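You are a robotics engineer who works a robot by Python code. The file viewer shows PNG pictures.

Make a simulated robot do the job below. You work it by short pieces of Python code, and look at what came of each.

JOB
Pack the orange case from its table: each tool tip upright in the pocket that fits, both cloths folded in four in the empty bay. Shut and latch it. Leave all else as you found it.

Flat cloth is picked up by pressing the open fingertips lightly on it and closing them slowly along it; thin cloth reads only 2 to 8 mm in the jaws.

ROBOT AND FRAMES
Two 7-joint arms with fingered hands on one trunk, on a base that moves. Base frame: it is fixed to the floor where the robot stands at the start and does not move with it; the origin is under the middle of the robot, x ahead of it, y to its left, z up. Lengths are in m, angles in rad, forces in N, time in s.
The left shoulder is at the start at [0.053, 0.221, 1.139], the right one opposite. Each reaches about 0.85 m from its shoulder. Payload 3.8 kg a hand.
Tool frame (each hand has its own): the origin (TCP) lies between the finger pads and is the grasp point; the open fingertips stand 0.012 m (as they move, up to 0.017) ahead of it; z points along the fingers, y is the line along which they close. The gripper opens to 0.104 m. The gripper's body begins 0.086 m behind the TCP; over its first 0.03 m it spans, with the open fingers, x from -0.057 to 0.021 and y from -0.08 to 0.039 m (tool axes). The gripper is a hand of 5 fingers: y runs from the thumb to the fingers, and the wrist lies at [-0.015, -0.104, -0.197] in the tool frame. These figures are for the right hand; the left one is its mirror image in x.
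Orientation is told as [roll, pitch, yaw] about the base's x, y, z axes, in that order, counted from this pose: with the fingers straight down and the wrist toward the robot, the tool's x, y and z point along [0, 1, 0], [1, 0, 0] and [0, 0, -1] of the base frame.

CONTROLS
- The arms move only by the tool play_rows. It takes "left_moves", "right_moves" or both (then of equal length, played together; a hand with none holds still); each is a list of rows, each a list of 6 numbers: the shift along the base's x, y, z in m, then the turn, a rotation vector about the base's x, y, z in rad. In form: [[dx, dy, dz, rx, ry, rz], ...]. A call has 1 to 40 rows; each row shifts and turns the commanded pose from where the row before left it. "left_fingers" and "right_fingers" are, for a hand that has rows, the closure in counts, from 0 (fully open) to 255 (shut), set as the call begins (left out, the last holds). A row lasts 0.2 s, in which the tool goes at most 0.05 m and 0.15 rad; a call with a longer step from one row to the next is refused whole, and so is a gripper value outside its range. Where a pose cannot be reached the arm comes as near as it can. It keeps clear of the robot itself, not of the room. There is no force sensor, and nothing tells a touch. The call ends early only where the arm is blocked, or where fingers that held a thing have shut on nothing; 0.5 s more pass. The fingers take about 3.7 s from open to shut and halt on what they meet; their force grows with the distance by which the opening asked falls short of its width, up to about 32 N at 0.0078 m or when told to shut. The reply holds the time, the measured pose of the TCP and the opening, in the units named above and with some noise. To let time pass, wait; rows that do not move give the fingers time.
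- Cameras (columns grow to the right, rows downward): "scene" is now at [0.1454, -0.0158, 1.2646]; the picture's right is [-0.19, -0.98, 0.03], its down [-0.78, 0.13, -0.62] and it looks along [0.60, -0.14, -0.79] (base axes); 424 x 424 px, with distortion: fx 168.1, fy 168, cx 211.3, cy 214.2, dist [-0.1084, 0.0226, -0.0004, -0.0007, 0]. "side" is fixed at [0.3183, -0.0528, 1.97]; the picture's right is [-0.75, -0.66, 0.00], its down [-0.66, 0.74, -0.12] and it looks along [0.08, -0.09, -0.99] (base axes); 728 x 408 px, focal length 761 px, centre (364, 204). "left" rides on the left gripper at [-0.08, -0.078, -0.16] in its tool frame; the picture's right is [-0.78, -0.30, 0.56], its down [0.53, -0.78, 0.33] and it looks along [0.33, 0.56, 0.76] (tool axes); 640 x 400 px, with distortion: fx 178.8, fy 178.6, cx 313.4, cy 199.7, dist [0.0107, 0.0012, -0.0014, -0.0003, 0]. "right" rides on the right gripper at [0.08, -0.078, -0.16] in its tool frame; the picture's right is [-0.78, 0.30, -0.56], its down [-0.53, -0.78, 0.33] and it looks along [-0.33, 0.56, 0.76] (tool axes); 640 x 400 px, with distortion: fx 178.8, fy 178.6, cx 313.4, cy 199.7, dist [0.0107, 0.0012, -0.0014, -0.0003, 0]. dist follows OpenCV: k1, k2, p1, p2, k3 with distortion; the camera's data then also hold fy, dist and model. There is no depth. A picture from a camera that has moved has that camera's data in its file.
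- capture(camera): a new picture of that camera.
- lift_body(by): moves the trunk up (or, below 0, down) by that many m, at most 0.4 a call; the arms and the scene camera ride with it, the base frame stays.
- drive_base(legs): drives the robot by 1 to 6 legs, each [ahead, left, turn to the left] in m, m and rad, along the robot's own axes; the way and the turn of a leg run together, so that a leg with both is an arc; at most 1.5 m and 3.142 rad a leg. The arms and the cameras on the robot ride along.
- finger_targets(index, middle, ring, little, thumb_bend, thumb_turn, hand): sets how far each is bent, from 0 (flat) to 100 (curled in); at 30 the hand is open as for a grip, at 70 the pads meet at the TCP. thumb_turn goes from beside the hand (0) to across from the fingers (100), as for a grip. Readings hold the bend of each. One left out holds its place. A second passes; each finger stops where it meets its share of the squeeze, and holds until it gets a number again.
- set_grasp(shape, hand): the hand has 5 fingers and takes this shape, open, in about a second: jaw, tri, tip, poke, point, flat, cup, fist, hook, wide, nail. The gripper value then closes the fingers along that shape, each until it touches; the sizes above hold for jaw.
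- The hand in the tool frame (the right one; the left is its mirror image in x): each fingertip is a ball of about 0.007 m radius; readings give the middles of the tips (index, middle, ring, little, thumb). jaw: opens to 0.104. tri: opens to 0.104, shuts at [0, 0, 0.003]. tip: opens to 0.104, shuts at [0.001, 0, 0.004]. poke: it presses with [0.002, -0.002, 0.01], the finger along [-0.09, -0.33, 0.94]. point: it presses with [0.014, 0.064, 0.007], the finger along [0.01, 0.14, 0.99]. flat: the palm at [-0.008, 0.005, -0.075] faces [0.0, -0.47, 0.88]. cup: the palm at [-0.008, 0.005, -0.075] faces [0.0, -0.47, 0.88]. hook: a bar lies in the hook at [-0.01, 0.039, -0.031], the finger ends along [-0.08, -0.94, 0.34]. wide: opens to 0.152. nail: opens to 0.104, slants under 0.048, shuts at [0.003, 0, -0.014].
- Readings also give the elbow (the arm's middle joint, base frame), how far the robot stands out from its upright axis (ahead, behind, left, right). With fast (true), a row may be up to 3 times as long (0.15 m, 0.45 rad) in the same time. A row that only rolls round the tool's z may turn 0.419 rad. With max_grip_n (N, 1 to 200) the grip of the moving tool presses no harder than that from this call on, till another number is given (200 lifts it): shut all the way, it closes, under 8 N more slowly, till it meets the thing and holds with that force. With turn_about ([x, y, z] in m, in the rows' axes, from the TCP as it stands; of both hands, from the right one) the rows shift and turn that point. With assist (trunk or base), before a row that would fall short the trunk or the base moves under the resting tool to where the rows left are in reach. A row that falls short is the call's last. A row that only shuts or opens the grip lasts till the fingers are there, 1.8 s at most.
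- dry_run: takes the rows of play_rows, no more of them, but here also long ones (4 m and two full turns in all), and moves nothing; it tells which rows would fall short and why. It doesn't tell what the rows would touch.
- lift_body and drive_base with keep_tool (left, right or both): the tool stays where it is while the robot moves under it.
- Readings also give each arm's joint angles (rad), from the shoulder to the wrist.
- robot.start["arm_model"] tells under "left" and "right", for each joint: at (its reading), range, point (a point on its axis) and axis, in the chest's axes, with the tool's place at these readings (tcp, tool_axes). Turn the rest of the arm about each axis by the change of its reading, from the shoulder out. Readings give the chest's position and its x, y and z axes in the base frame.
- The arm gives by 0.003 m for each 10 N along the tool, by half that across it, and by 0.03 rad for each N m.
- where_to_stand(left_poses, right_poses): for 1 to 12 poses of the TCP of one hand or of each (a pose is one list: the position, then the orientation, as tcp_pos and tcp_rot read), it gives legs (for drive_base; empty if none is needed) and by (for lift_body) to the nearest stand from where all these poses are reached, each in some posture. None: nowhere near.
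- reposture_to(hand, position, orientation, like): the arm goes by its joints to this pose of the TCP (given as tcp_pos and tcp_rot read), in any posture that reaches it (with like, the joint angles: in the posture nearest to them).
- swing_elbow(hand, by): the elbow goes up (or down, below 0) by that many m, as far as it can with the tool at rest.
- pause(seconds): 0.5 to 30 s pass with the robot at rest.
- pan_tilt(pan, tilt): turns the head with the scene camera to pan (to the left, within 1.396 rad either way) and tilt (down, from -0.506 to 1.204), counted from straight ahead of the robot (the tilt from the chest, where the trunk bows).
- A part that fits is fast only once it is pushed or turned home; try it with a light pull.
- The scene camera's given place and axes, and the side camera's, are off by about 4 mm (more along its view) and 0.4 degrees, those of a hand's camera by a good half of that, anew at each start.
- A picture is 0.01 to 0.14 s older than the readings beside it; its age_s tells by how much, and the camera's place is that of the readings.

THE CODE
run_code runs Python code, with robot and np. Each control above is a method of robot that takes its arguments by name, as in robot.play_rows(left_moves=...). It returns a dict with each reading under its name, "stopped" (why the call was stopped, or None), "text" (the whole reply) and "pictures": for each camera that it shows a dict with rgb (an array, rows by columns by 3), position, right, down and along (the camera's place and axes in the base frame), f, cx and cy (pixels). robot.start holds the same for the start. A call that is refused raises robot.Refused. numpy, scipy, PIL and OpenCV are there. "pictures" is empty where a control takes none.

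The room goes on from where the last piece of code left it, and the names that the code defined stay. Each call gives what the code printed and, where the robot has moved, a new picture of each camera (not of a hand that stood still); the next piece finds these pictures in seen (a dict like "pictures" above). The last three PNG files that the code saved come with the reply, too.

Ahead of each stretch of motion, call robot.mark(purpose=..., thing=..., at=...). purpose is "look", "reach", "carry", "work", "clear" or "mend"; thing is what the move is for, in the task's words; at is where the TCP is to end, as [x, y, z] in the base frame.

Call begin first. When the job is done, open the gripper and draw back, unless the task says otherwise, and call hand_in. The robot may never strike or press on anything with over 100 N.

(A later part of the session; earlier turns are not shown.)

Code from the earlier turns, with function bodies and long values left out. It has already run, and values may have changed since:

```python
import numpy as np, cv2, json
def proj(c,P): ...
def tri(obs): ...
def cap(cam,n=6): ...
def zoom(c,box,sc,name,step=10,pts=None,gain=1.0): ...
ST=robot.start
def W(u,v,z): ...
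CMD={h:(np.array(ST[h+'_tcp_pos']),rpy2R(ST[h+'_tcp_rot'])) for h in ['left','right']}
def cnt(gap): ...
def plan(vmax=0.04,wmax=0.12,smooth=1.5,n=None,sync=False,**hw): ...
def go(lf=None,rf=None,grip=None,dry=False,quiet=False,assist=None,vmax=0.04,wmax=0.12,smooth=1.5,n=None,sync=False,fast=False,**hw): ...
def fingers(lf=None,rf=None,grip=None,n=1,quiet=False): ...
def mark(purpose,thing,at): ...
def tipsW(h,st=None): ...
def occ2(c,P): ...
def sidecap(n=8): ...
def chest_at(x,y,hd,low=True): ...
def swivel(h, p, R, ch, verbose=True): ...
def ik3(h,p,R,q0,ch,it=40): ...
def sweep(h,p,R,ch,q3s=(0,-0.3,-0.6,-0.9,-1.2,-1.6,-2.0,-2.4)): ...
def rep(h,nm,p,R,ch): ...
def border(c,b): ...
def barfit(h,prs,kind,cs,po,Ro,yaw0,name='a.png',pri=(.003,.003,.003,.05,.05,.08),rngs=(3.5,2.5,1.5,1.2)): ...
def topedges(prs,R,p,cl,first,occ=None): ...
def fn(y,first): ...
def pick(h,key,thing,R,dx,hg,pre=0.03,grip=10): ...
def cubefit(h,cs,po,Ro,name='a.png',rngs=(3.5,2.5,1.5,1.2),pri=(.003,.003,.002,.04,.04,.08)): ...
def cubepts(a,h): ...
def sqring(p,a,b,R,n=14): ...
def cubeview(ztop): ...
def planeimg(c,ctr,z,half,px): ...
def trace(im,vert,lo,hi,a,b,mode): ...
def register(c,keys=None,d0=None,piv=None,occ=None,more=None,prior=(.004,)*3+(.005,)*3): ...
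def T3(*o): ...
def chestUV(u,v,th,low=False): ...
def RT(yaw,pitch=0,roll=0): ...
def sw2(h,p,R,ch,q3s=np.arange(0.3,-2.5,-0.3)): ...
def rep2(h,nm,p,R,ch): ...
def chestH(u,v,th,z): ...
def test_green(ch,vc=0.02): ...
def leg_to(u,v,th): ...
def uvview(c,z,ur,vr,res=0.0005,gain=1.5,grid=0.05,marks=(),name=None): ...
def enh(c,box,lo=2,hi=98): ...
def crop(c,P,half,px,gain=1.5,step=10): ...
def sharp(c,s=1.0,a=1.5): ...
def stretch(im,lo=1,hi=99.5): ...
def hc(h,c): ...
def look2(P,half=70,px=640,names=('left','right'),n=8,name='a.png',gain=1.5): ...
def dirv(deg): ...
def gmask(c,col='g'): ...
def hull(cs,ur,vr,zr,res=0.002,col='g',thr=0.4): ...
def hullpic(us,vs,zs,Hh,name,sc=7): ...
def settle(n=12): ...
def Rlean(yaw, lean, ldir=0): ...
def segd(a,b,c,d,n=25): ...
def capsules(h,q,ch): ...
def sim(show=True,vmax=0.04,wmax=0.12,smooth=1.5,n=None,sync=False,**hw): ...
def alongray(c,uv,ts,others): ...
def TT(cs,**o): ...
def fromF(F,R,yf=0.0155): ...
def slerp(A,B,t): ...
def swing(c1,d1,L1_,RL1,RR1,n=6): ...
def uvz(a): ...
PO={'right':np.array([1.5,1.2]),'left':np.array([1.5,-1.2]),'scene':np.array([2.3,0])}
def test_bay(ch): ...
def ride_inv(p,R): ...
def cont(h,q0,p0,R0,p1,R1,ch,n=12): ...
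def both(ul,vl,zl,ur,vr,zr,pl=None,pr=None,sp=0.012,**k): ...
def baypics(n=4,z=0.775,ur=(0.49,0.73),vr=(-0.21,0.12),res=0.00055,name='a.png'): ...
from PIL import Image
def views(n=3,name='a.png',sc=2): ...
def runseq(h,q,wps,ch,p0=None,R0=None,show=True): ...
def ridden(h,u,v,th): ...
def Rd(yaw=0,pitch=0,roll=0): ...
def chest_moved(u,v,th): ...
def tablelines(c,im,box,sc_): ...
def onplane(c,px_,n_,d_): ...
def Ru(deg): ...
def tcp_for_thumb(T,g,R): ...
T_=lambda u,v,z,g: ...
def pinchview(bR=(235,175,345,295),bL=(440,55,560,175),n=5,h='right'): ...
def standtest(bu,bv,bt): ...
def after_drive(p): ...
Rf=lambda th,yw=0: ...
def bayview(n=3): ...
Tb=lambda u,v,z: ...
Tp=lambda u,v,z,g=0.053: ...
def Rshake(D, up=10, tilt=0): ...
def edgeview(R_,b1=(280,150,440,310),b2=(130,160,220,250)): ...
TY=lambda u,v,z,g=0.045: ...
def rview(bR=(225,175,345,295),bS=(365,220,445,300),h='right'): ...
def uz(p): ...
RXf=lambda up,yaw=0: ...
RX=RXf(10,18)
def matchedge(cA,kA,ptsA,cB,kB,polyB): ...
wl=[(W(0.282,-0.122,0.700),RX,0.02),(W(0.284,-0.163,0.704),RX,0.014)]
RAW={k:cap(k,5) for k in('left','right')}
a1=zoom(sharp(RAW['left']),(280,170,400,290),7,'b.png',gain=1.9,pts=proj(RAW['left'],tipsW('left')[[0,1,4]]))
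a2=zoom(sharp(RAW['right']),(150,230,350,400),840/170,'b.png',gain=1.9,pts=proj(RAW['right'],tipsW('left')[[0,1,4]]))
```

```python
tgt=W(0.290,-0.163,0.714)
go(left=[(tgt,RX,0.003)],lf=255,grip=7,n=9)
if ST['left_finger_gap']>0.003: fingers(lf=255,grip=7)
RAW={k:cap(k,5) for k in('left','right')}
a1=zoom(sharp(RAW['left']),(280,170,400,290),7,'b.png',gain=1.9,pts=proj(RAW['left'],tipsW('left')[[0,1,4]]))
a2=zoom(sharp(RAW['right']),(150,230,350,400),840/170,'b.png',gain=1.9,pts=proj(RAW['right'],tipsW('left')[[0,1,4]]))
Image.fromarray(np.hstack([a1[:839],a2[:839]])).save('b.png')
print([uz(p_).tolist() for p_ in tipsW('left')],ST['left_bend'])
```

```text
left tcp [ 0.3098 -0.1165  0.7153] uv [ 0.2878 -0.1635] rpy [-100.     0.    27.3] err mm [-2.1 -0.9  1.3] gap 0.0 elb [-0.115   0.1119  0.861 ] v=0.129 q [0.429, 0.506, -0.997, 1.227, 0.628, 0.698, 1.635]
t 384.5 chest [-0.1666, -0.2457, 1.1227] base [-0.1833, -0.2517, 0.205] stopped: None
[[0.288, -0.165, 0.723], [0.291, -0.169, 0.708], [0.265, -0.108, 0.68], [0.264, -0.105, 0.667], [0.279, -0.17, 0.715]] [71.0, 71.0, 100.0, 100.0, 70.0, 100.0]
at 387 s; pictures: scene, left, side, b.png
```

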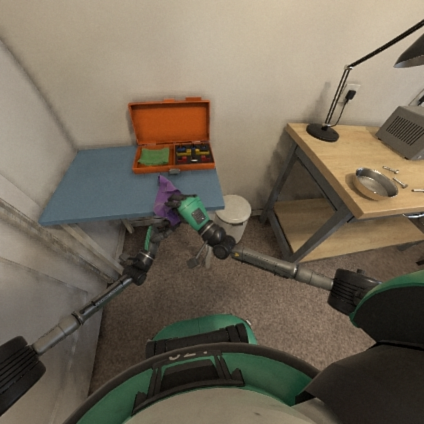

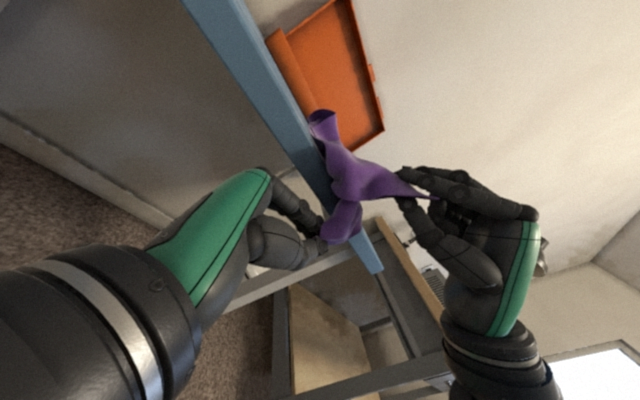

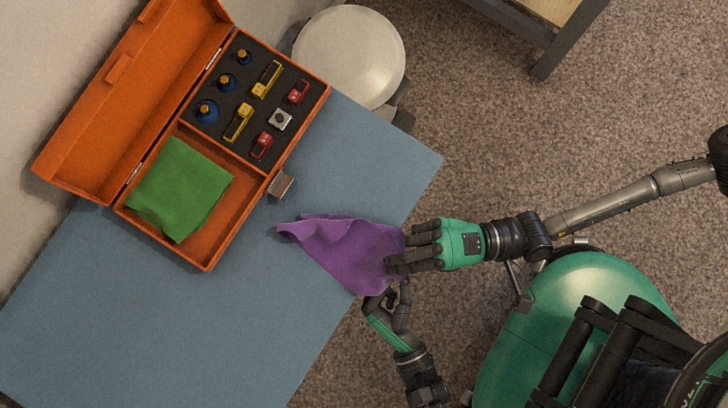

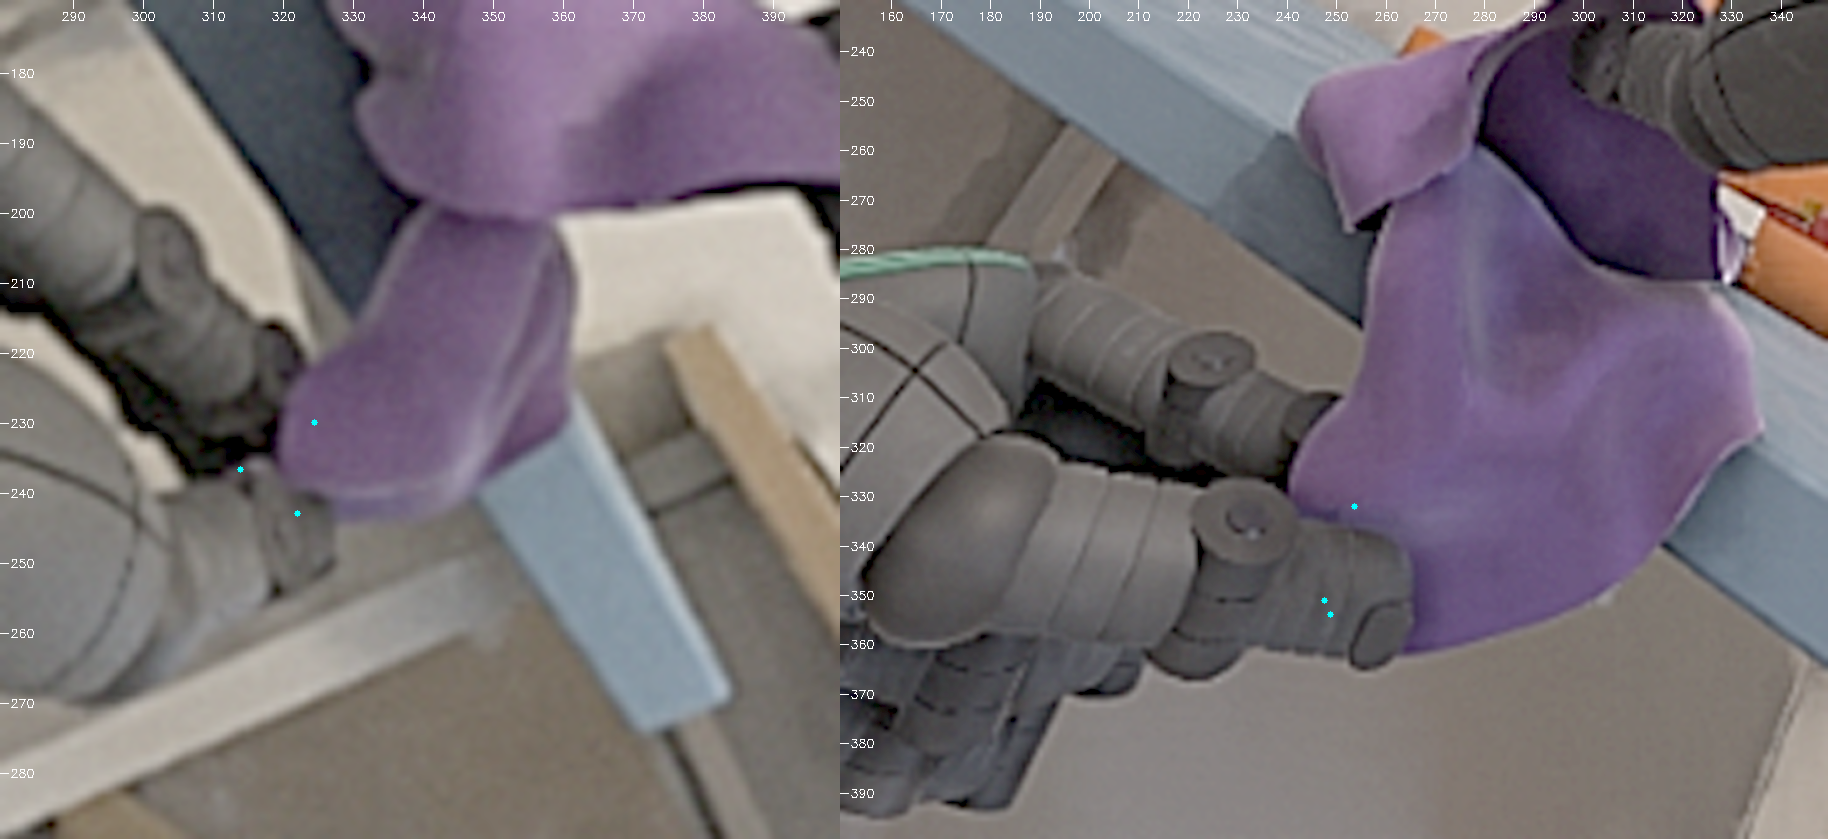

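```python
RAW={k:cap(k,9) for k in('left','right','scene')}; RAW['side']=sidecap(9)
a1=zoom(sharp(RAW['left']),(295,210,355,265),15,'b.png',gain=2.4,step=5)
a2=zoom(sharp(RAW['right']),(205,300,305,385),825/85,'b.png',gain=2.4)
Image.fromarray(np.hstack([a1[:824],a2[:824]])).save('b.png')
a1=zoom(sharp(RAW['scene']),(145,200,195,245),18,'a.png',gain=2.0,step=5,pts=proj(RAW['scene'],tipsW('left')[[0,1,4]])-PO['scene'])
a2=zoom(sharp(RAW['side']),(365,245,425,305),13.5,'a.png',gain=2.0,pts=proj(RAW['side'],tipsW('left')[[0,1,4]]))
Image.fromarray(np.hstack([a1[:809],a2[:809]])).save('a.png')
print(ST['left_fingertips'],ST['right_fingertips'])
```

```text
[[-0.0077, 0.0003, 0.0028], [0.0082, 0.0009, 0.005], [0.0244, -0.004, -0.0655], [0.0367, -0.0038, -0.0706], [0.0007, -0.0106, 0.0037]] [[0.0092, 0.0011, 0.0047], [-0.0062, 0.002, 0.0044], [-0.0249, -0.0044, -0.0653], [-0.0378, -0.0067, -0.0708], [-0.0007, -0.0108, 0.0041]]
at 399 s; pictures: b.png, a.png
```

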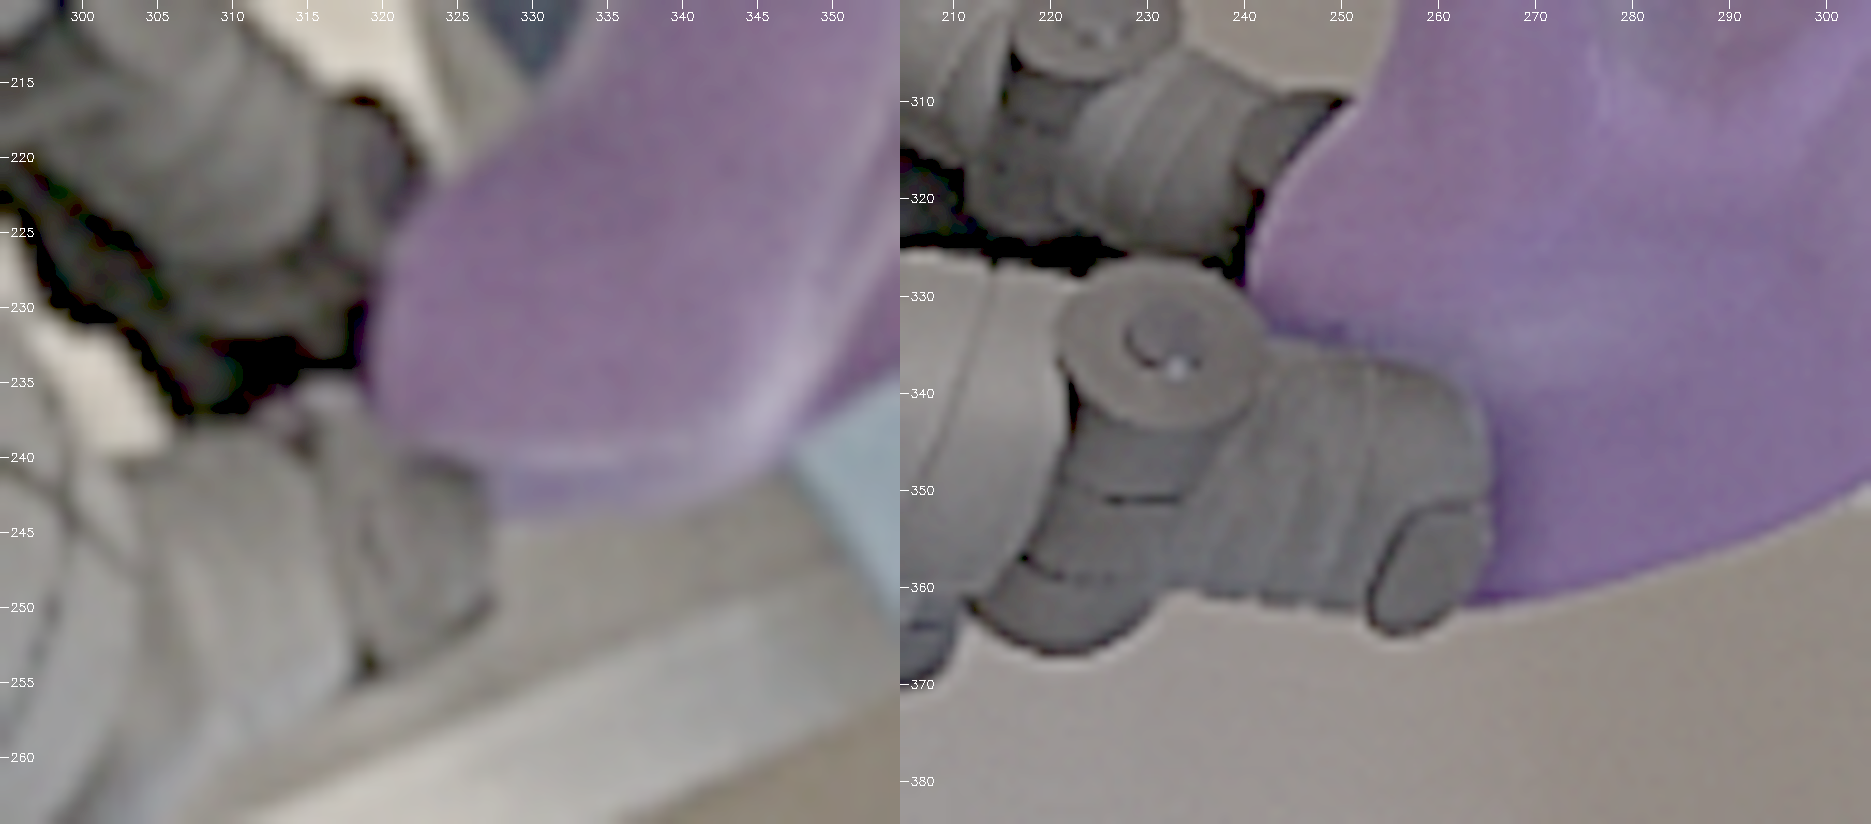

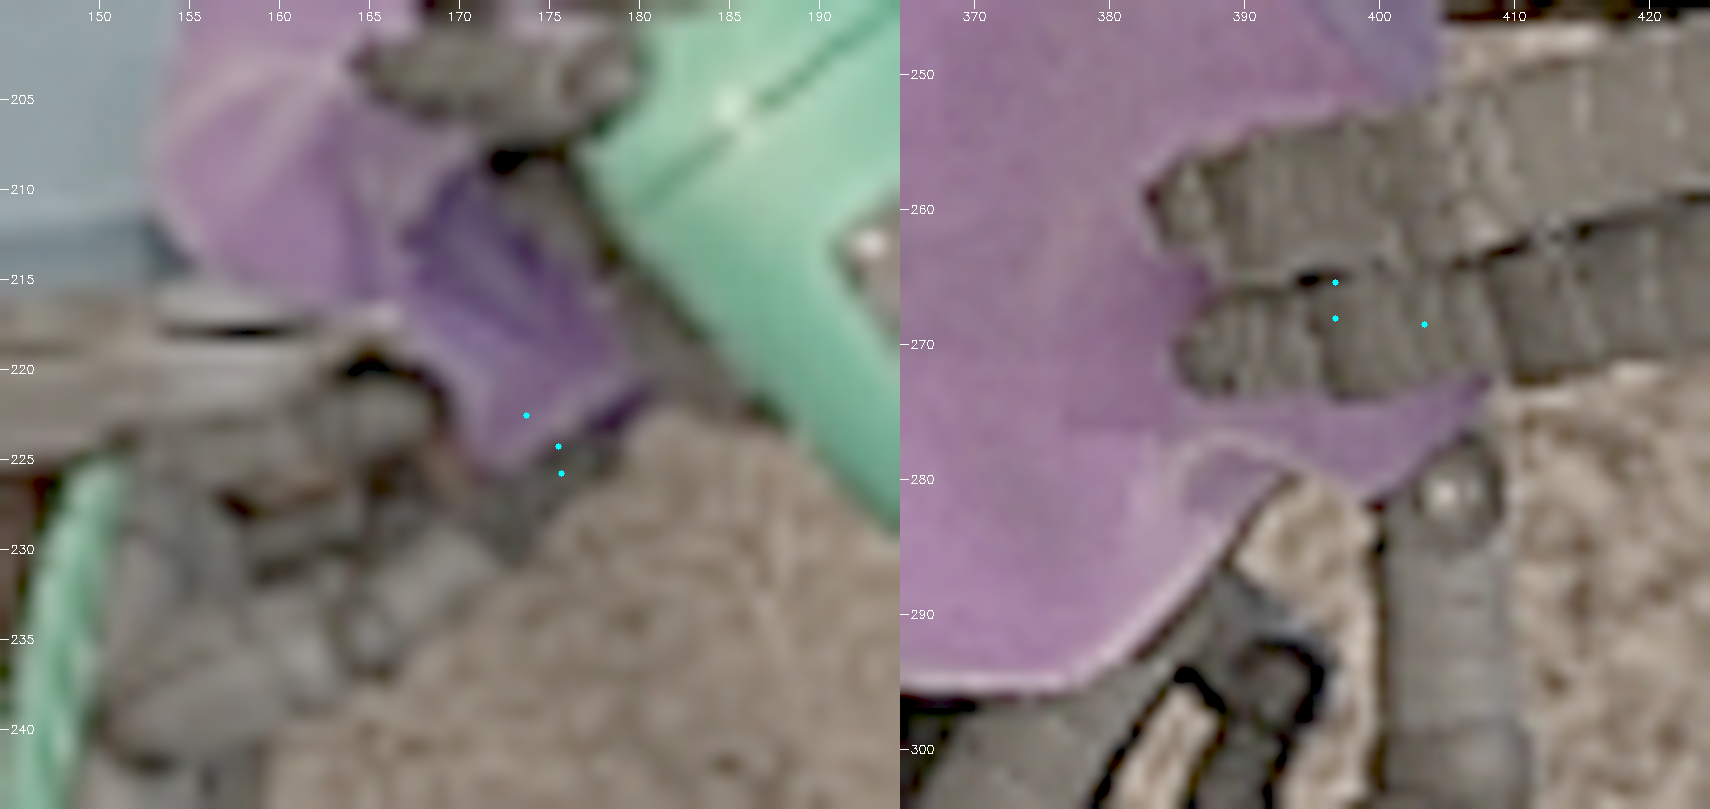

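```python
RL1=RT(4,18,-18); RR1=RT(0,18,20); RYc=CMD['right'][1]
wl=[(W(0.278,-0.150,0.738),slerp(RX,RL1,0.10),0.015),(W(0.268,-0.125,0.80),slerp(RX,RL1,0.42),0.025),(W(0.262,-0.125,0.87),slerp(RX,RL1,0.75),0.025),(W(0.258,-0.139,0.938),RL1,0.025)]
wr=[(W(0.300,-0.195,0.835),slerp(RYc,RR1,0.10),0.015),(W(0.290,-0.255,0.865),slerp(RYc,RR1,0.42),0.025),(W(0.275,-0.300,0.90),slerp(RYc,RR1,0.75),0.025),(W(0.262,-0.328,0.932),RR1,0.025)]
o_=sim(left=wl,right=wr,sync=True)
sq=plan(sync=True,left=wl,right=wr); print(np.round([np.linalg.norm(a[0]-b[0]) for a,b in zip(sq['left'],sq['right'])],3))
go(left=wl,right=wr,sync=True,dry=True)
print([ (round(float(segd(*C['left']['cam'][:2],*C['right']['cam'][:2],10)),3)) for C in o_])
```

```text
left N 15 err 0.0000 q [ 0.58  0.53 -0.57  2.39  0.22 -1.47  0.96] elbow [-0.05  0.14] 0.89 wrist [ 0.1  -0.07] 1.08
right N 15 err 0.0000 q [ 0.78  1.18 -0.75  2.45  0.5  -1.08  1.35] elbow [-0.05 -0.69] 1.02 wrist [ 0.11 -0.41] 1.07
arm-arm (0.062, 0, 'fing', 'thumb') left max v 0.267 lowest over table (9,)
[0.106 0.106 0.108 0.113 0.121 0.132 0.144 0.153 0.16  0.168 0.176 0.18  0.184 0.188 0.189]
left rows 15 model err 0.0000 q [ 0.58  0.53 -0.57  2.39  0.22 -1.47  0.96] elbow [-0.076   0.1341  0.8861] max elbow v 0.189
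right rows 15 model err 0.0000 q [ 0.78  1.18 -0.75  2.45  0.5  -1.08  1.35] elbow [ 0.0574 -0.6933  1.021 ] max elbow v -0.572
['every row is in reach']
[0.217, 0.226, 0.235, 0.24, 0.243, 0.244, 0.242, 0.233, 0.221, 0.207, 0.192, 0.174, 0.153, 0.136, 0.13]
at 402 s; pictures: scene, side
```

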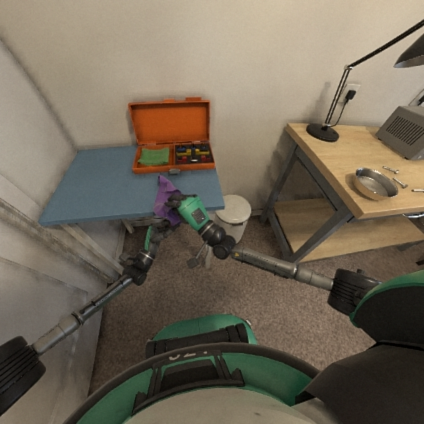

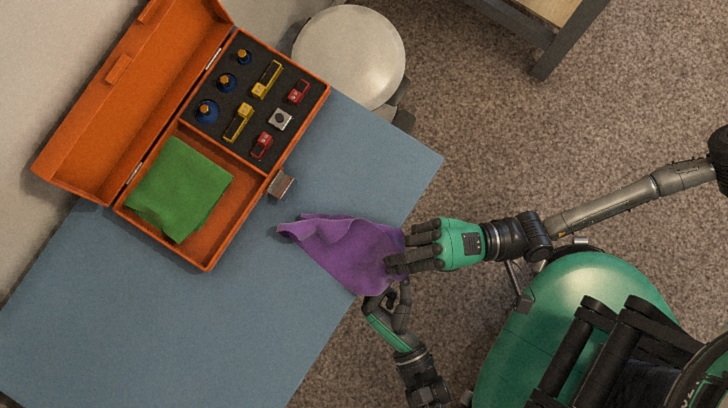

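```python
mark('work','purple cloth',wl[-1][0])
go(left=wl[:2],right=wr[:2],sync=True,grip=7,wmax=0.09)
RAW=views(3,'c.png')
zoom(sharp(RAW['side']),(280,150,500,340),5,'a.png',gain=1.5)
```

```text
left tcp [ 0.2818 -0.0822  0.8017] uv [ 0.2655 -0.1253] rpy [-66.8 -10.   24.8] err mm [-2.5 -0.7  1.7] gap 0.0 elb [-0.207   0.155   0.8841] v=0.185 q [0.065, 0.707, -0.45, 1.995, 0.607, -0.169, 1.133]
right tcp [ 0.3249 -0.2064  0.8669] uv [ 0.2886 -0.2547] rpy [ 17.7 -49.   23.6] err mm [-1.4  0.1  1.9] gap 0.0 elb [ 0.0099 -0.648   0.9161] v=-0.642 q [0.342, 0.862, -0.768, 2.187, -0.681, -0.49, 1.593]
t 405.6 chest [-0.1666, -0.2457, 1.1227] base [-0.1833, -0.2517, 0.205] stopped: None
at 409 s; pictures: scene, right, left, side, c.png, a.png
```

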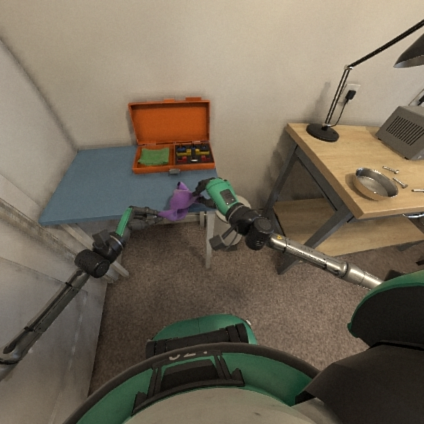

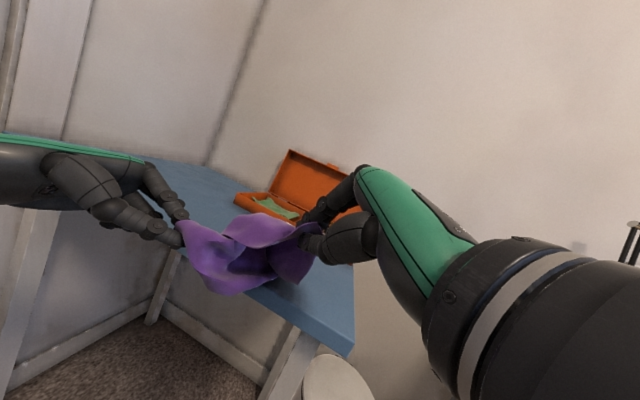

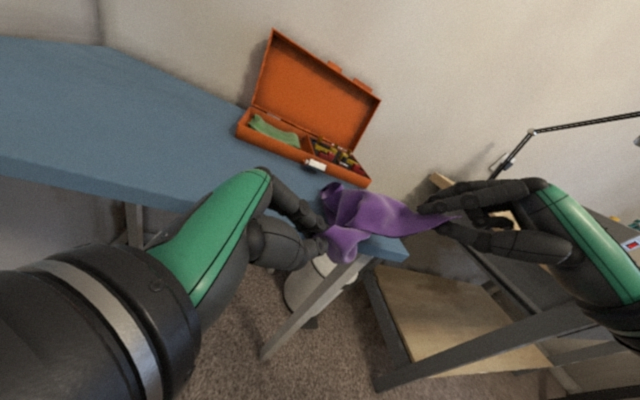

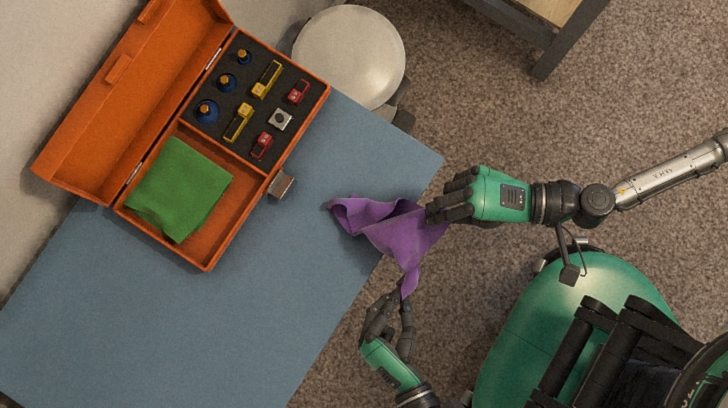

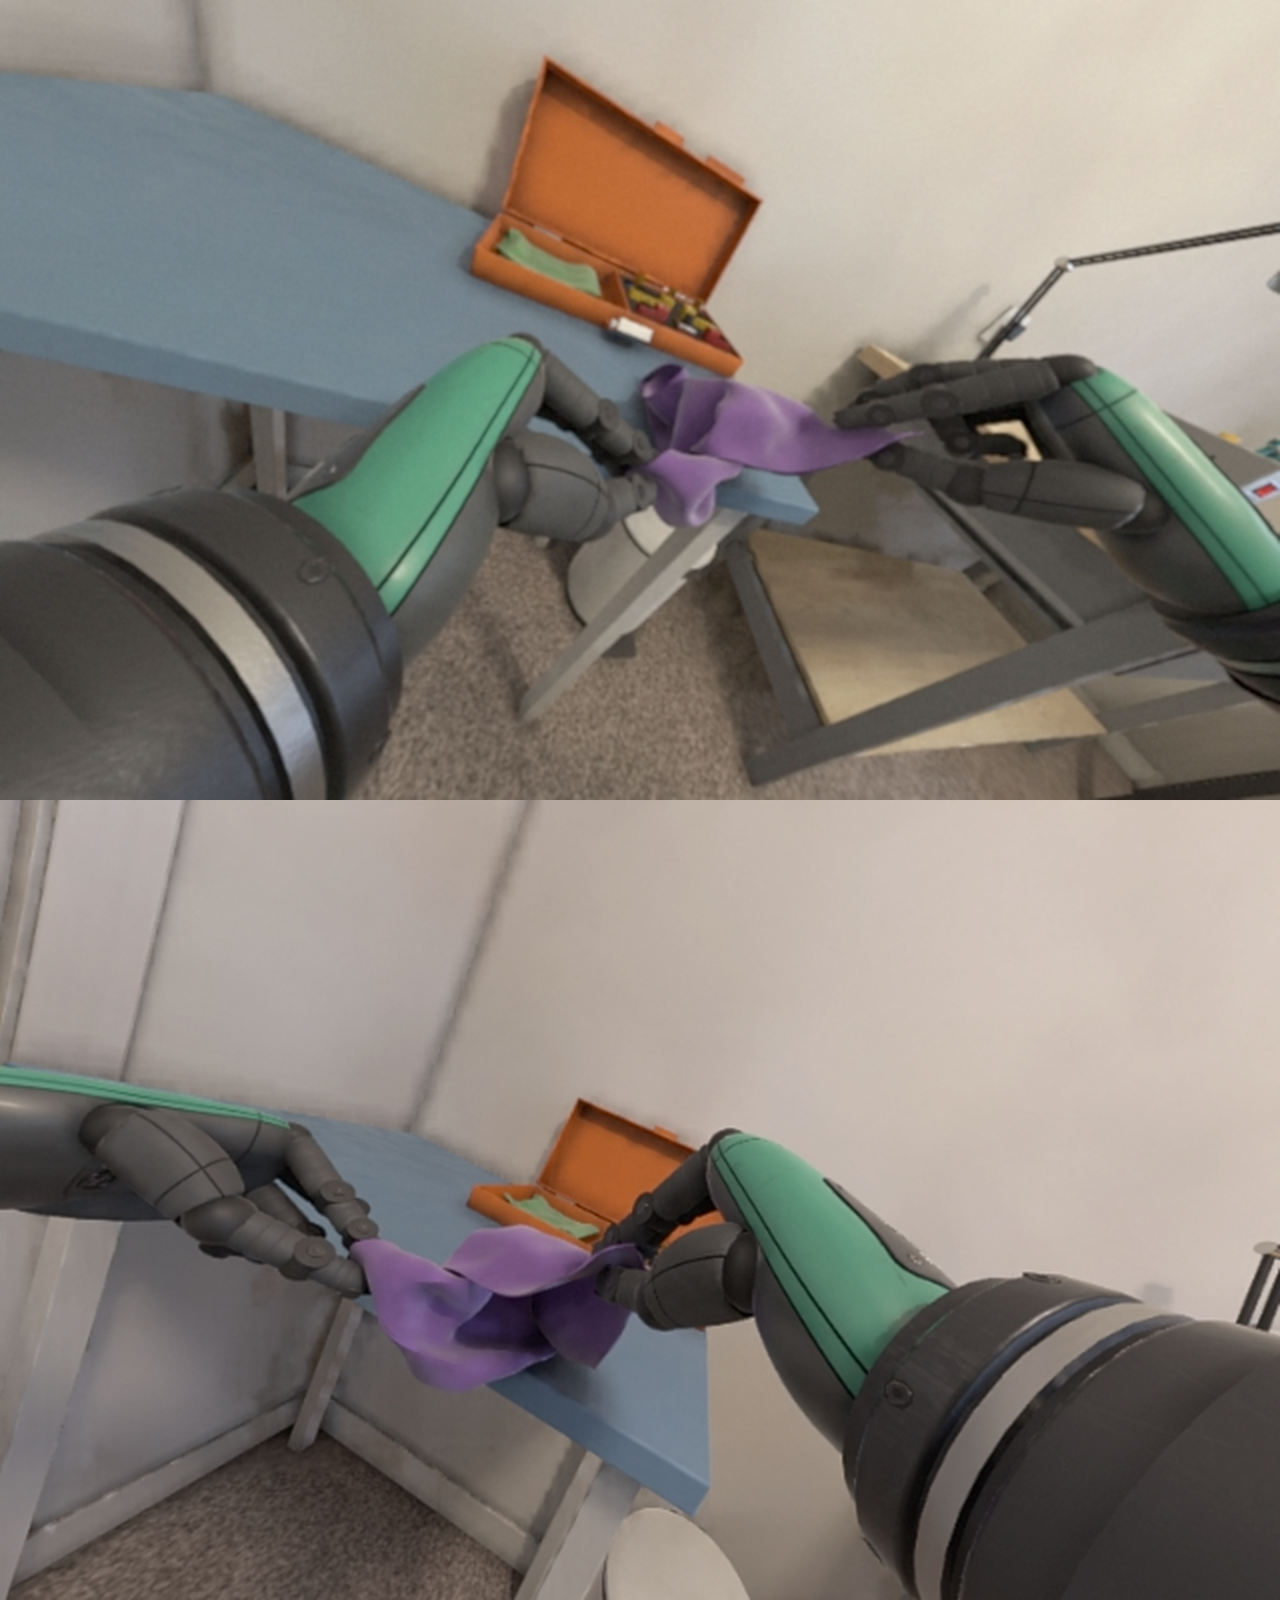

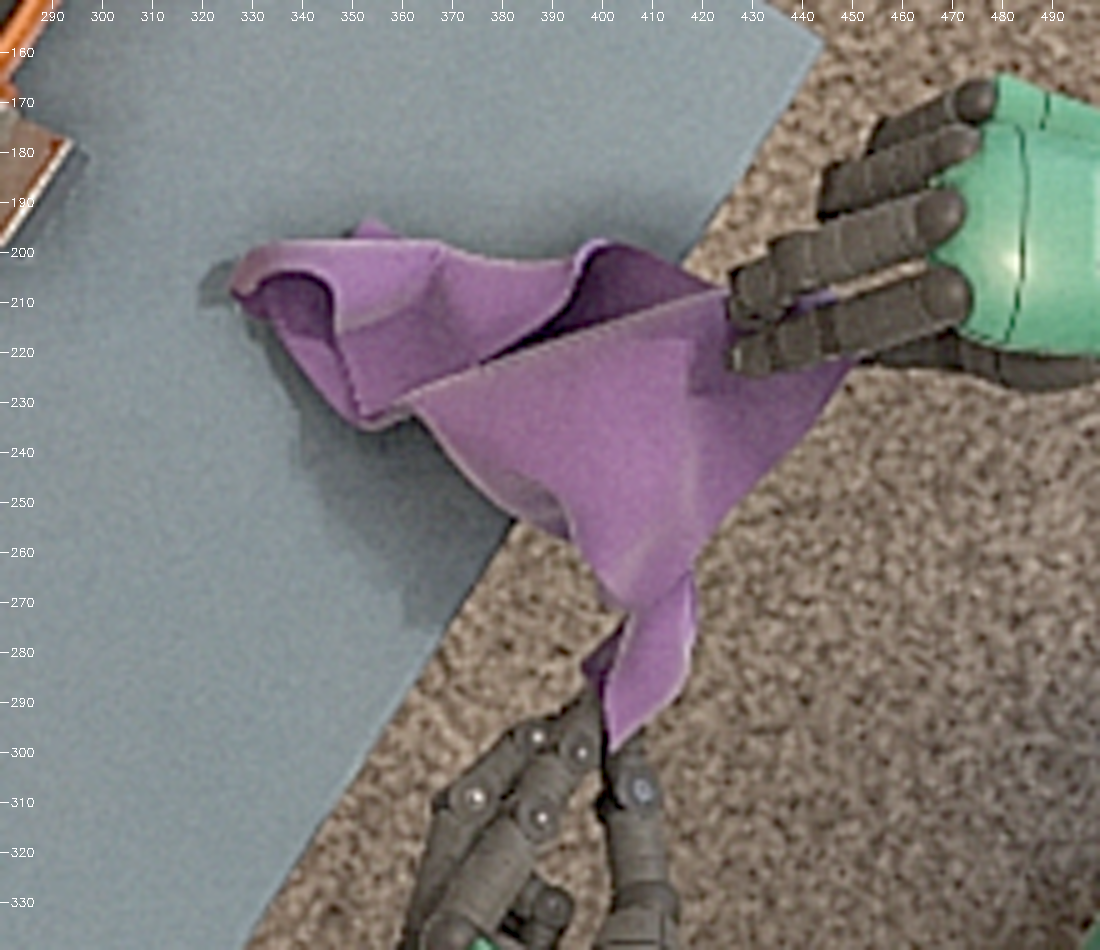

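```python
a1=zoom(sharp(RAW['left']),(290,170,470,290),6,'b.png',gain=1.9)
a2=zoom(sharp(RAW['right']),(150,195,330,315),6,'b.png',gain=1.9)
Image.fromarray(np.vstack([a1,a2])).save('b.png')
zoom(sharp(RAW['scene']),(140,170,220,235),14,'a.png',gain=1.9,step=5);
```

```text
at 409 s; pictures: b.png, a.png
```

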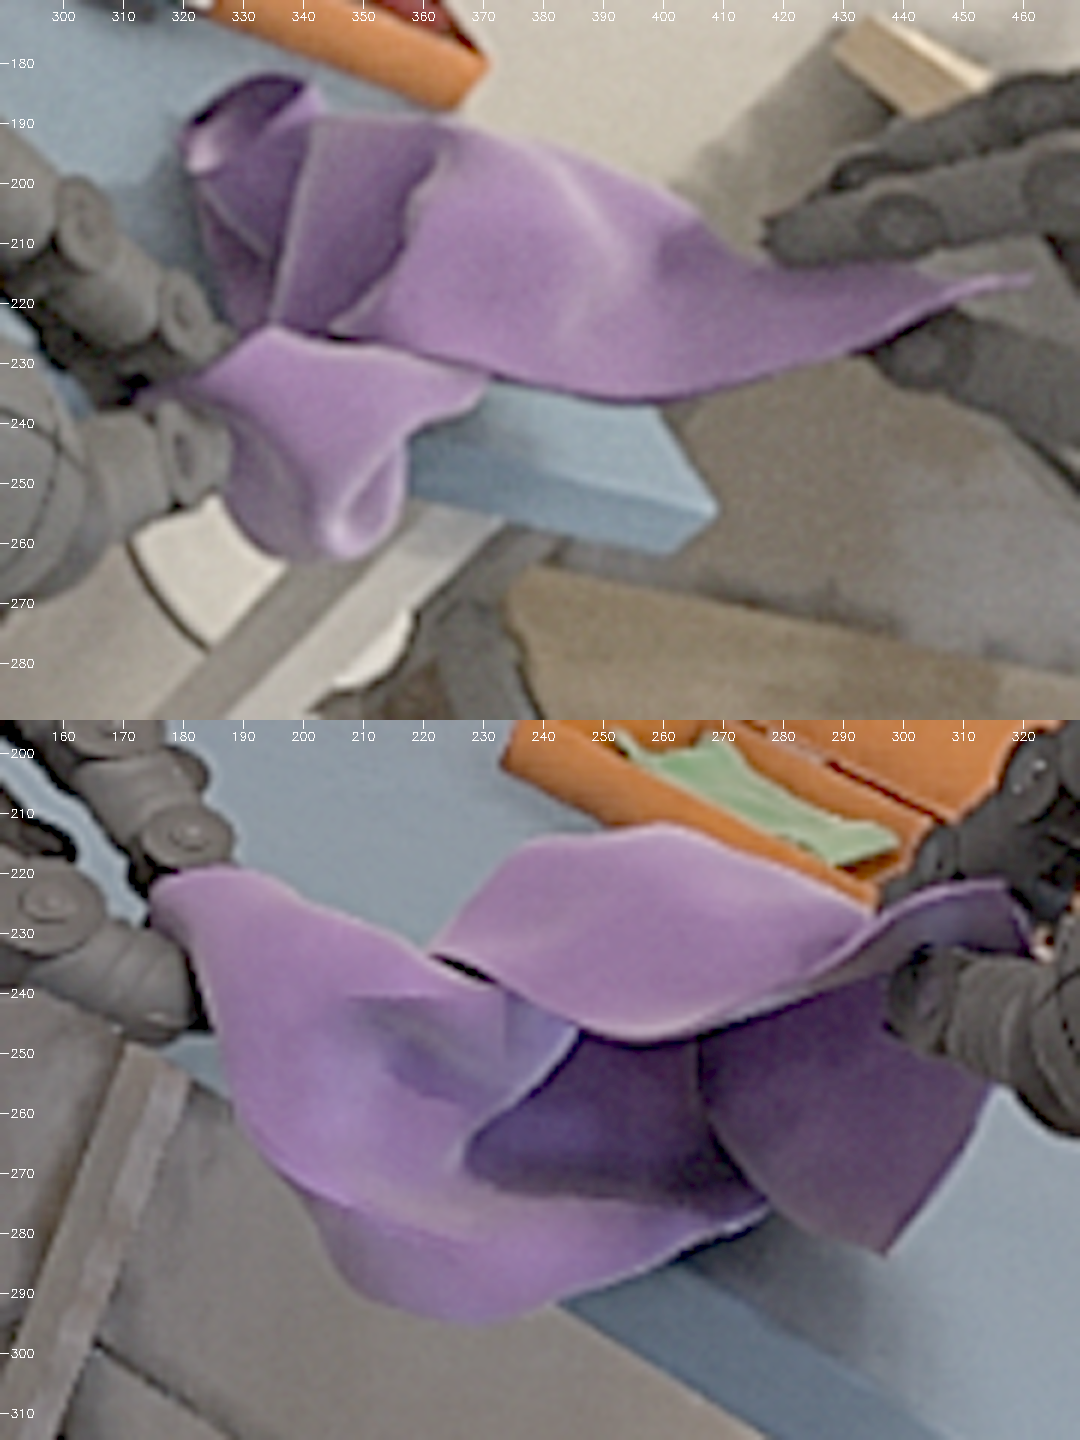

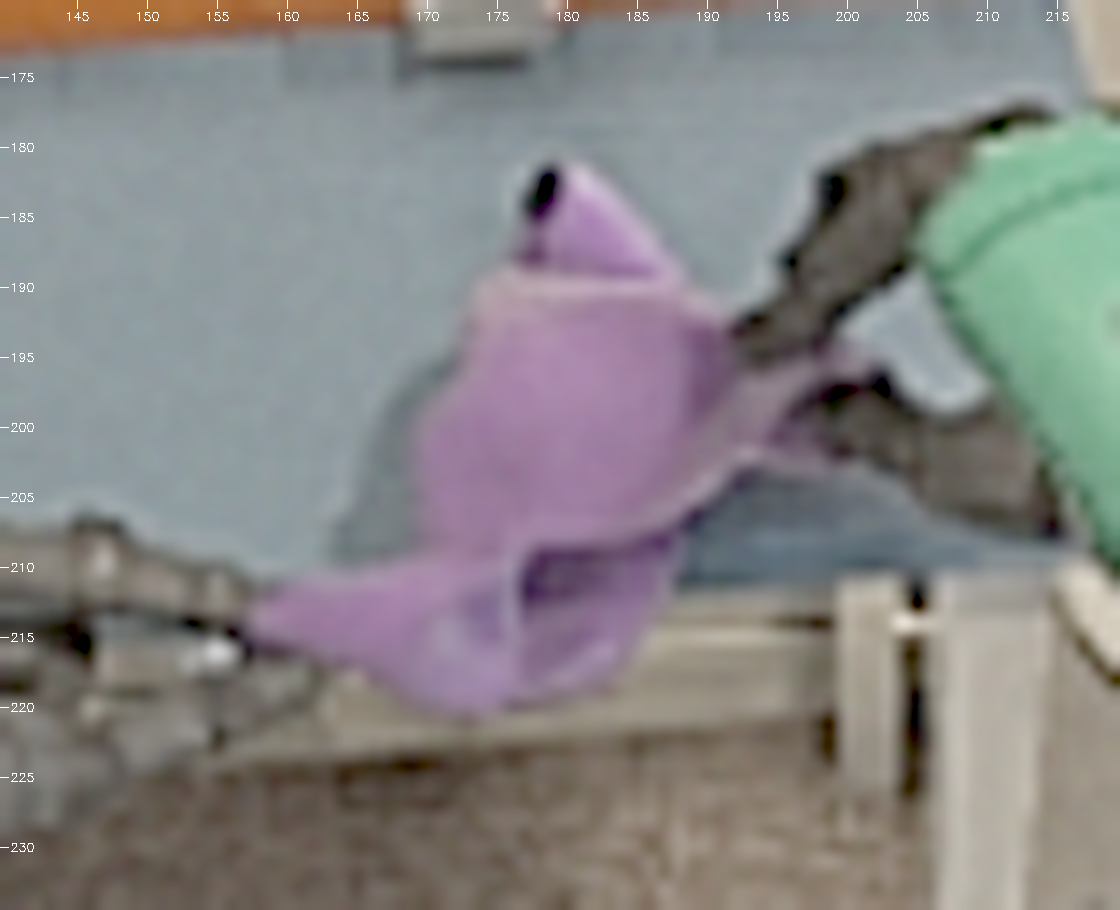

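```python
wl2=[(p,R,0.018) for p,R,_ in wl[2:]]; wr2=[(p,R,0.018) for p,R,_ in wr[2:]]
go(left=wl2,right=wr2,sync=True,grip=7,wmax=0.08)
RAW=views(3,'c.png')
zoom(sharp(RAW['scene']),(130,150,250,235),9,'a.png',gain=1.7,step=10);
```

```text
left tcp [ 0.2743 -0.0976  0.9392] uv [ 0.2557 -0.1393] rpy [-18.1 -18.1  12.8] err mm [-2.3 -0.7  1.2] gap 0.0 elb [-0.076  0.138  0.89 ] v=0.148 q [0.585, 0.546, -0.579, 2.398, 0.227, -1.464, 0.979]
right tcp [ 0.3089 -0.2831  0.9341] uv [ 0.2608 -0.3279] rpy [ 19.9 -18.1   9.1] err mm [-1.2 -0.1  2.1] gap 0.0 elb [ 0.0561 -0.6931  1.0202] v=-0.693 q [0.766, 1.173, -0.731, 2.461, 0.499, -1.084, 1.342]
t 414.8 chest [-0.1668, -0.2458, 1.1235] base [-0.1833, -0.2517, 0.205] stopped: None
at 418 s; pictures: scene, right, left, side, c.png, a.png
```

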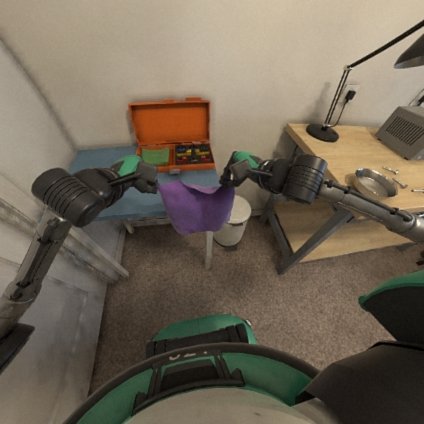

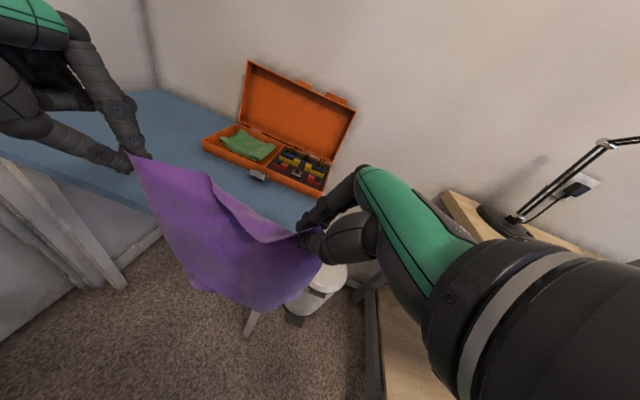

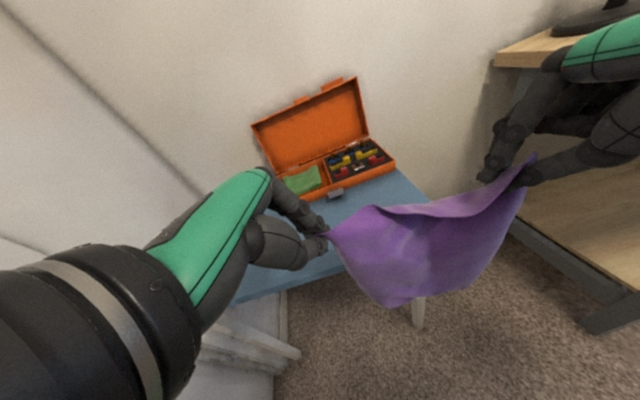

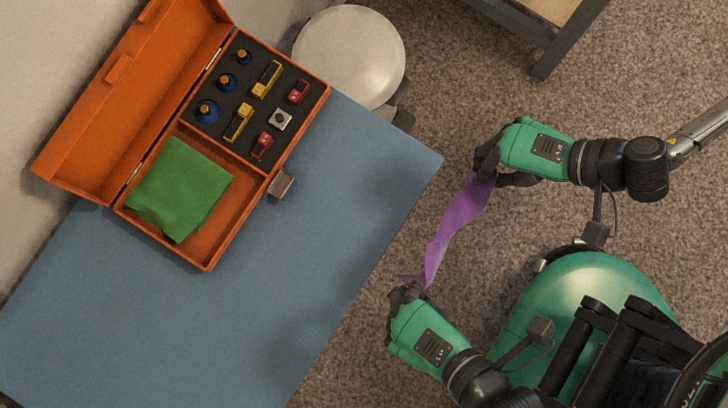

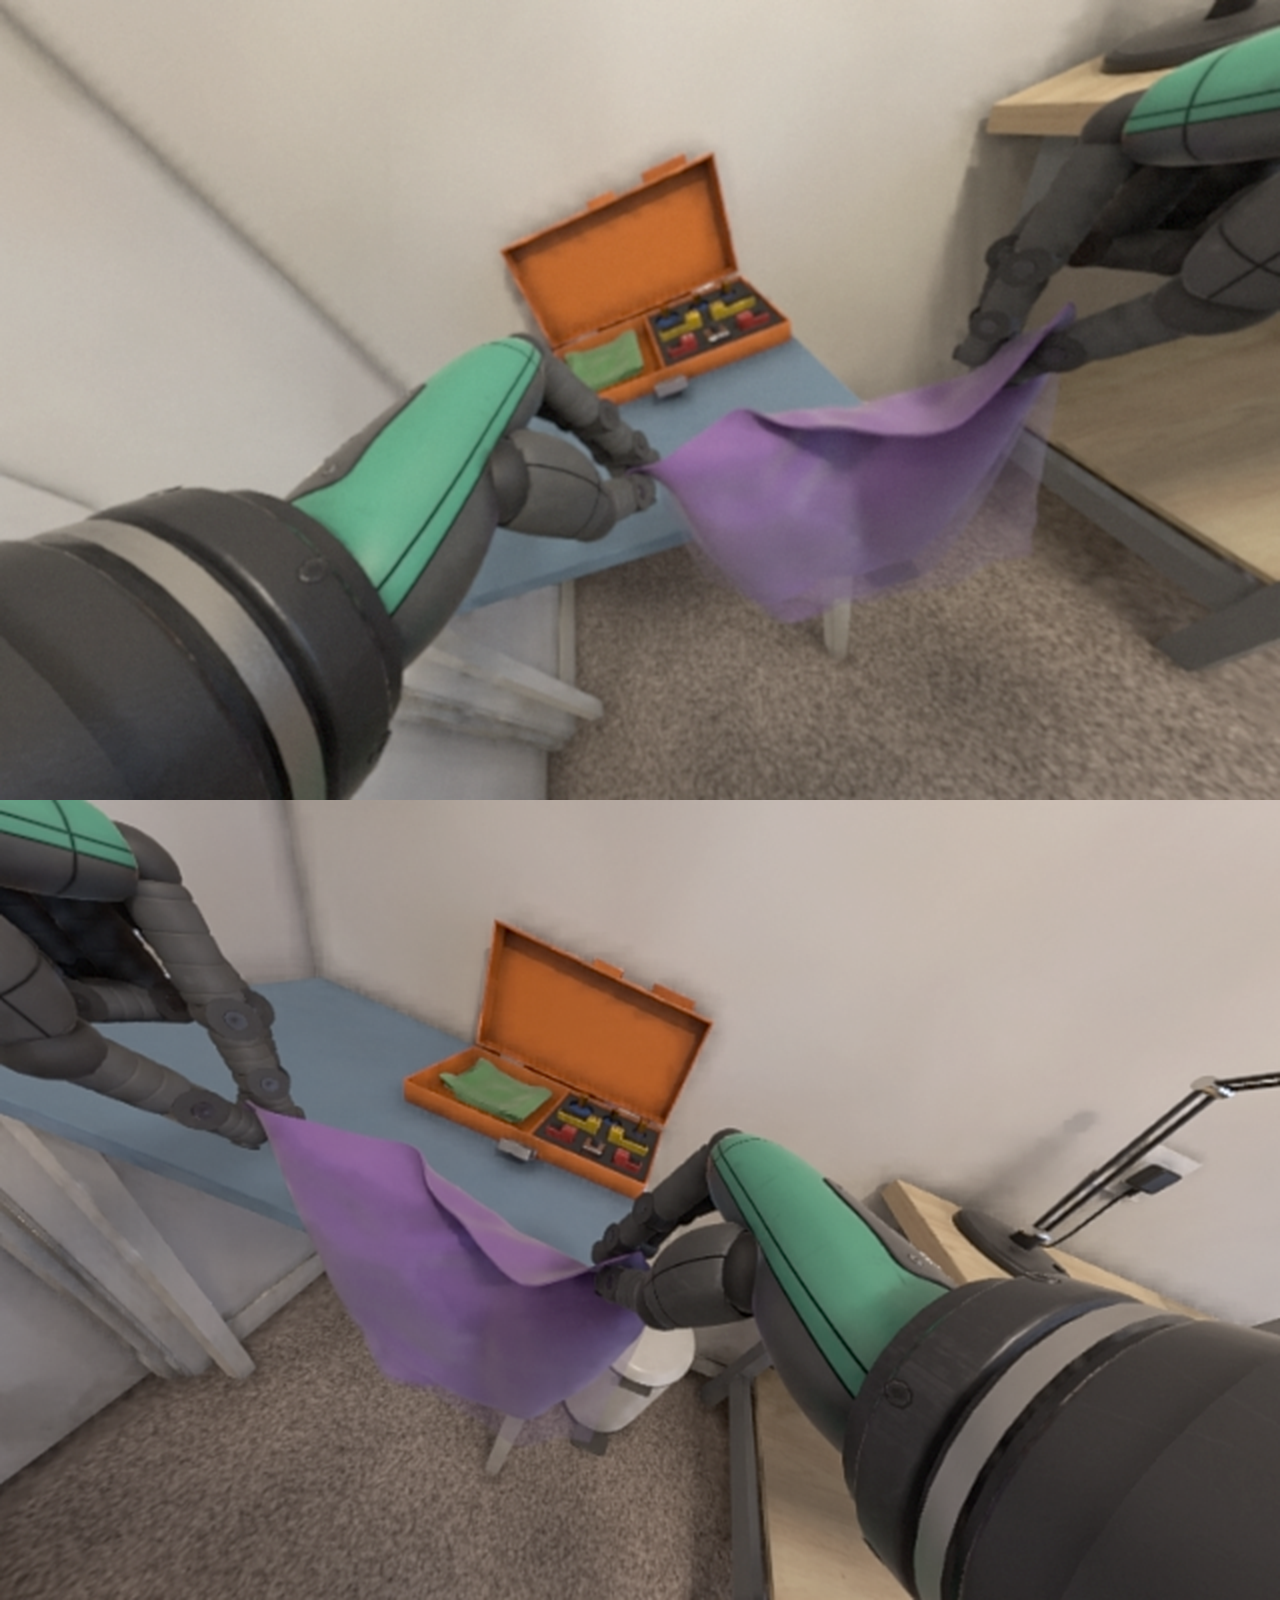

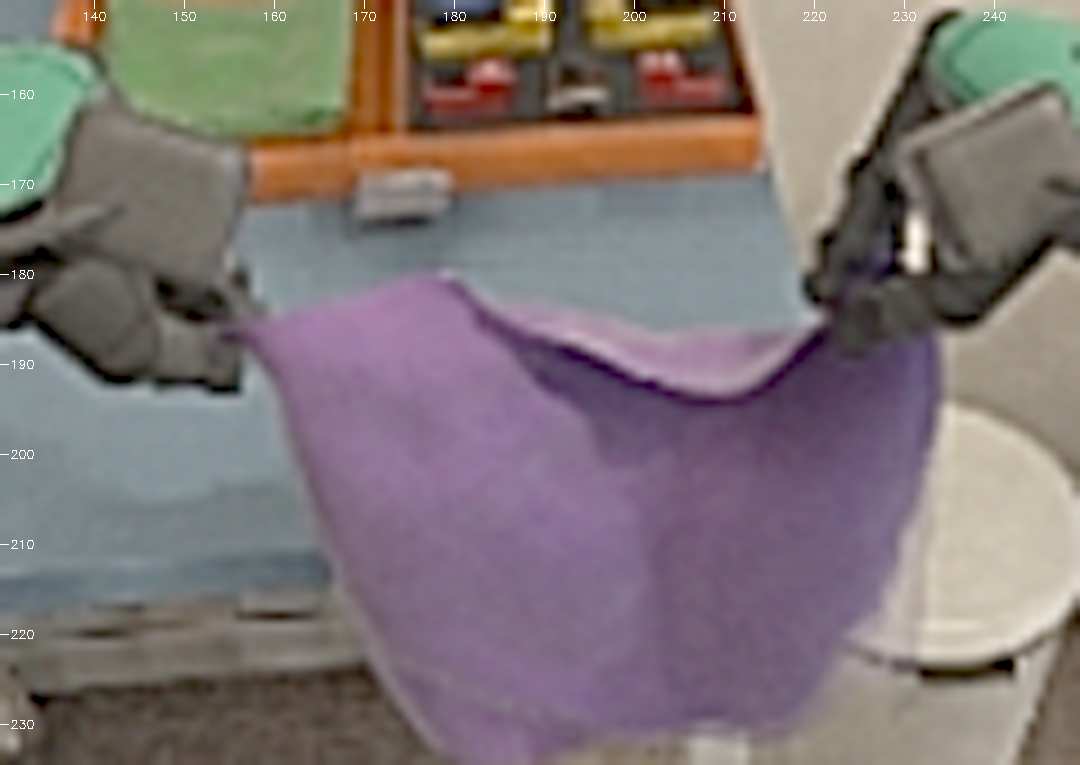

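```python
import time
time.sleep(2)
RAW=views(3,'c.png')
a1=zoom(sharp(RAW['left']),(290,140,560,340),4,'b.png',gain=1.8)
a2=zoom(sharp(RAW['right']),(100,130,370,340),4,'b.png',gain=1.8)
Image.fromarray(np.vstack([a1,a2])).save('b.png')
zoom(sharp(RAW['scene']),(140,165,250,255),10,'a.png',gain=1.7,step=10);
```

```text
at 424 s; pictures: c.png, b.png, a.png
```

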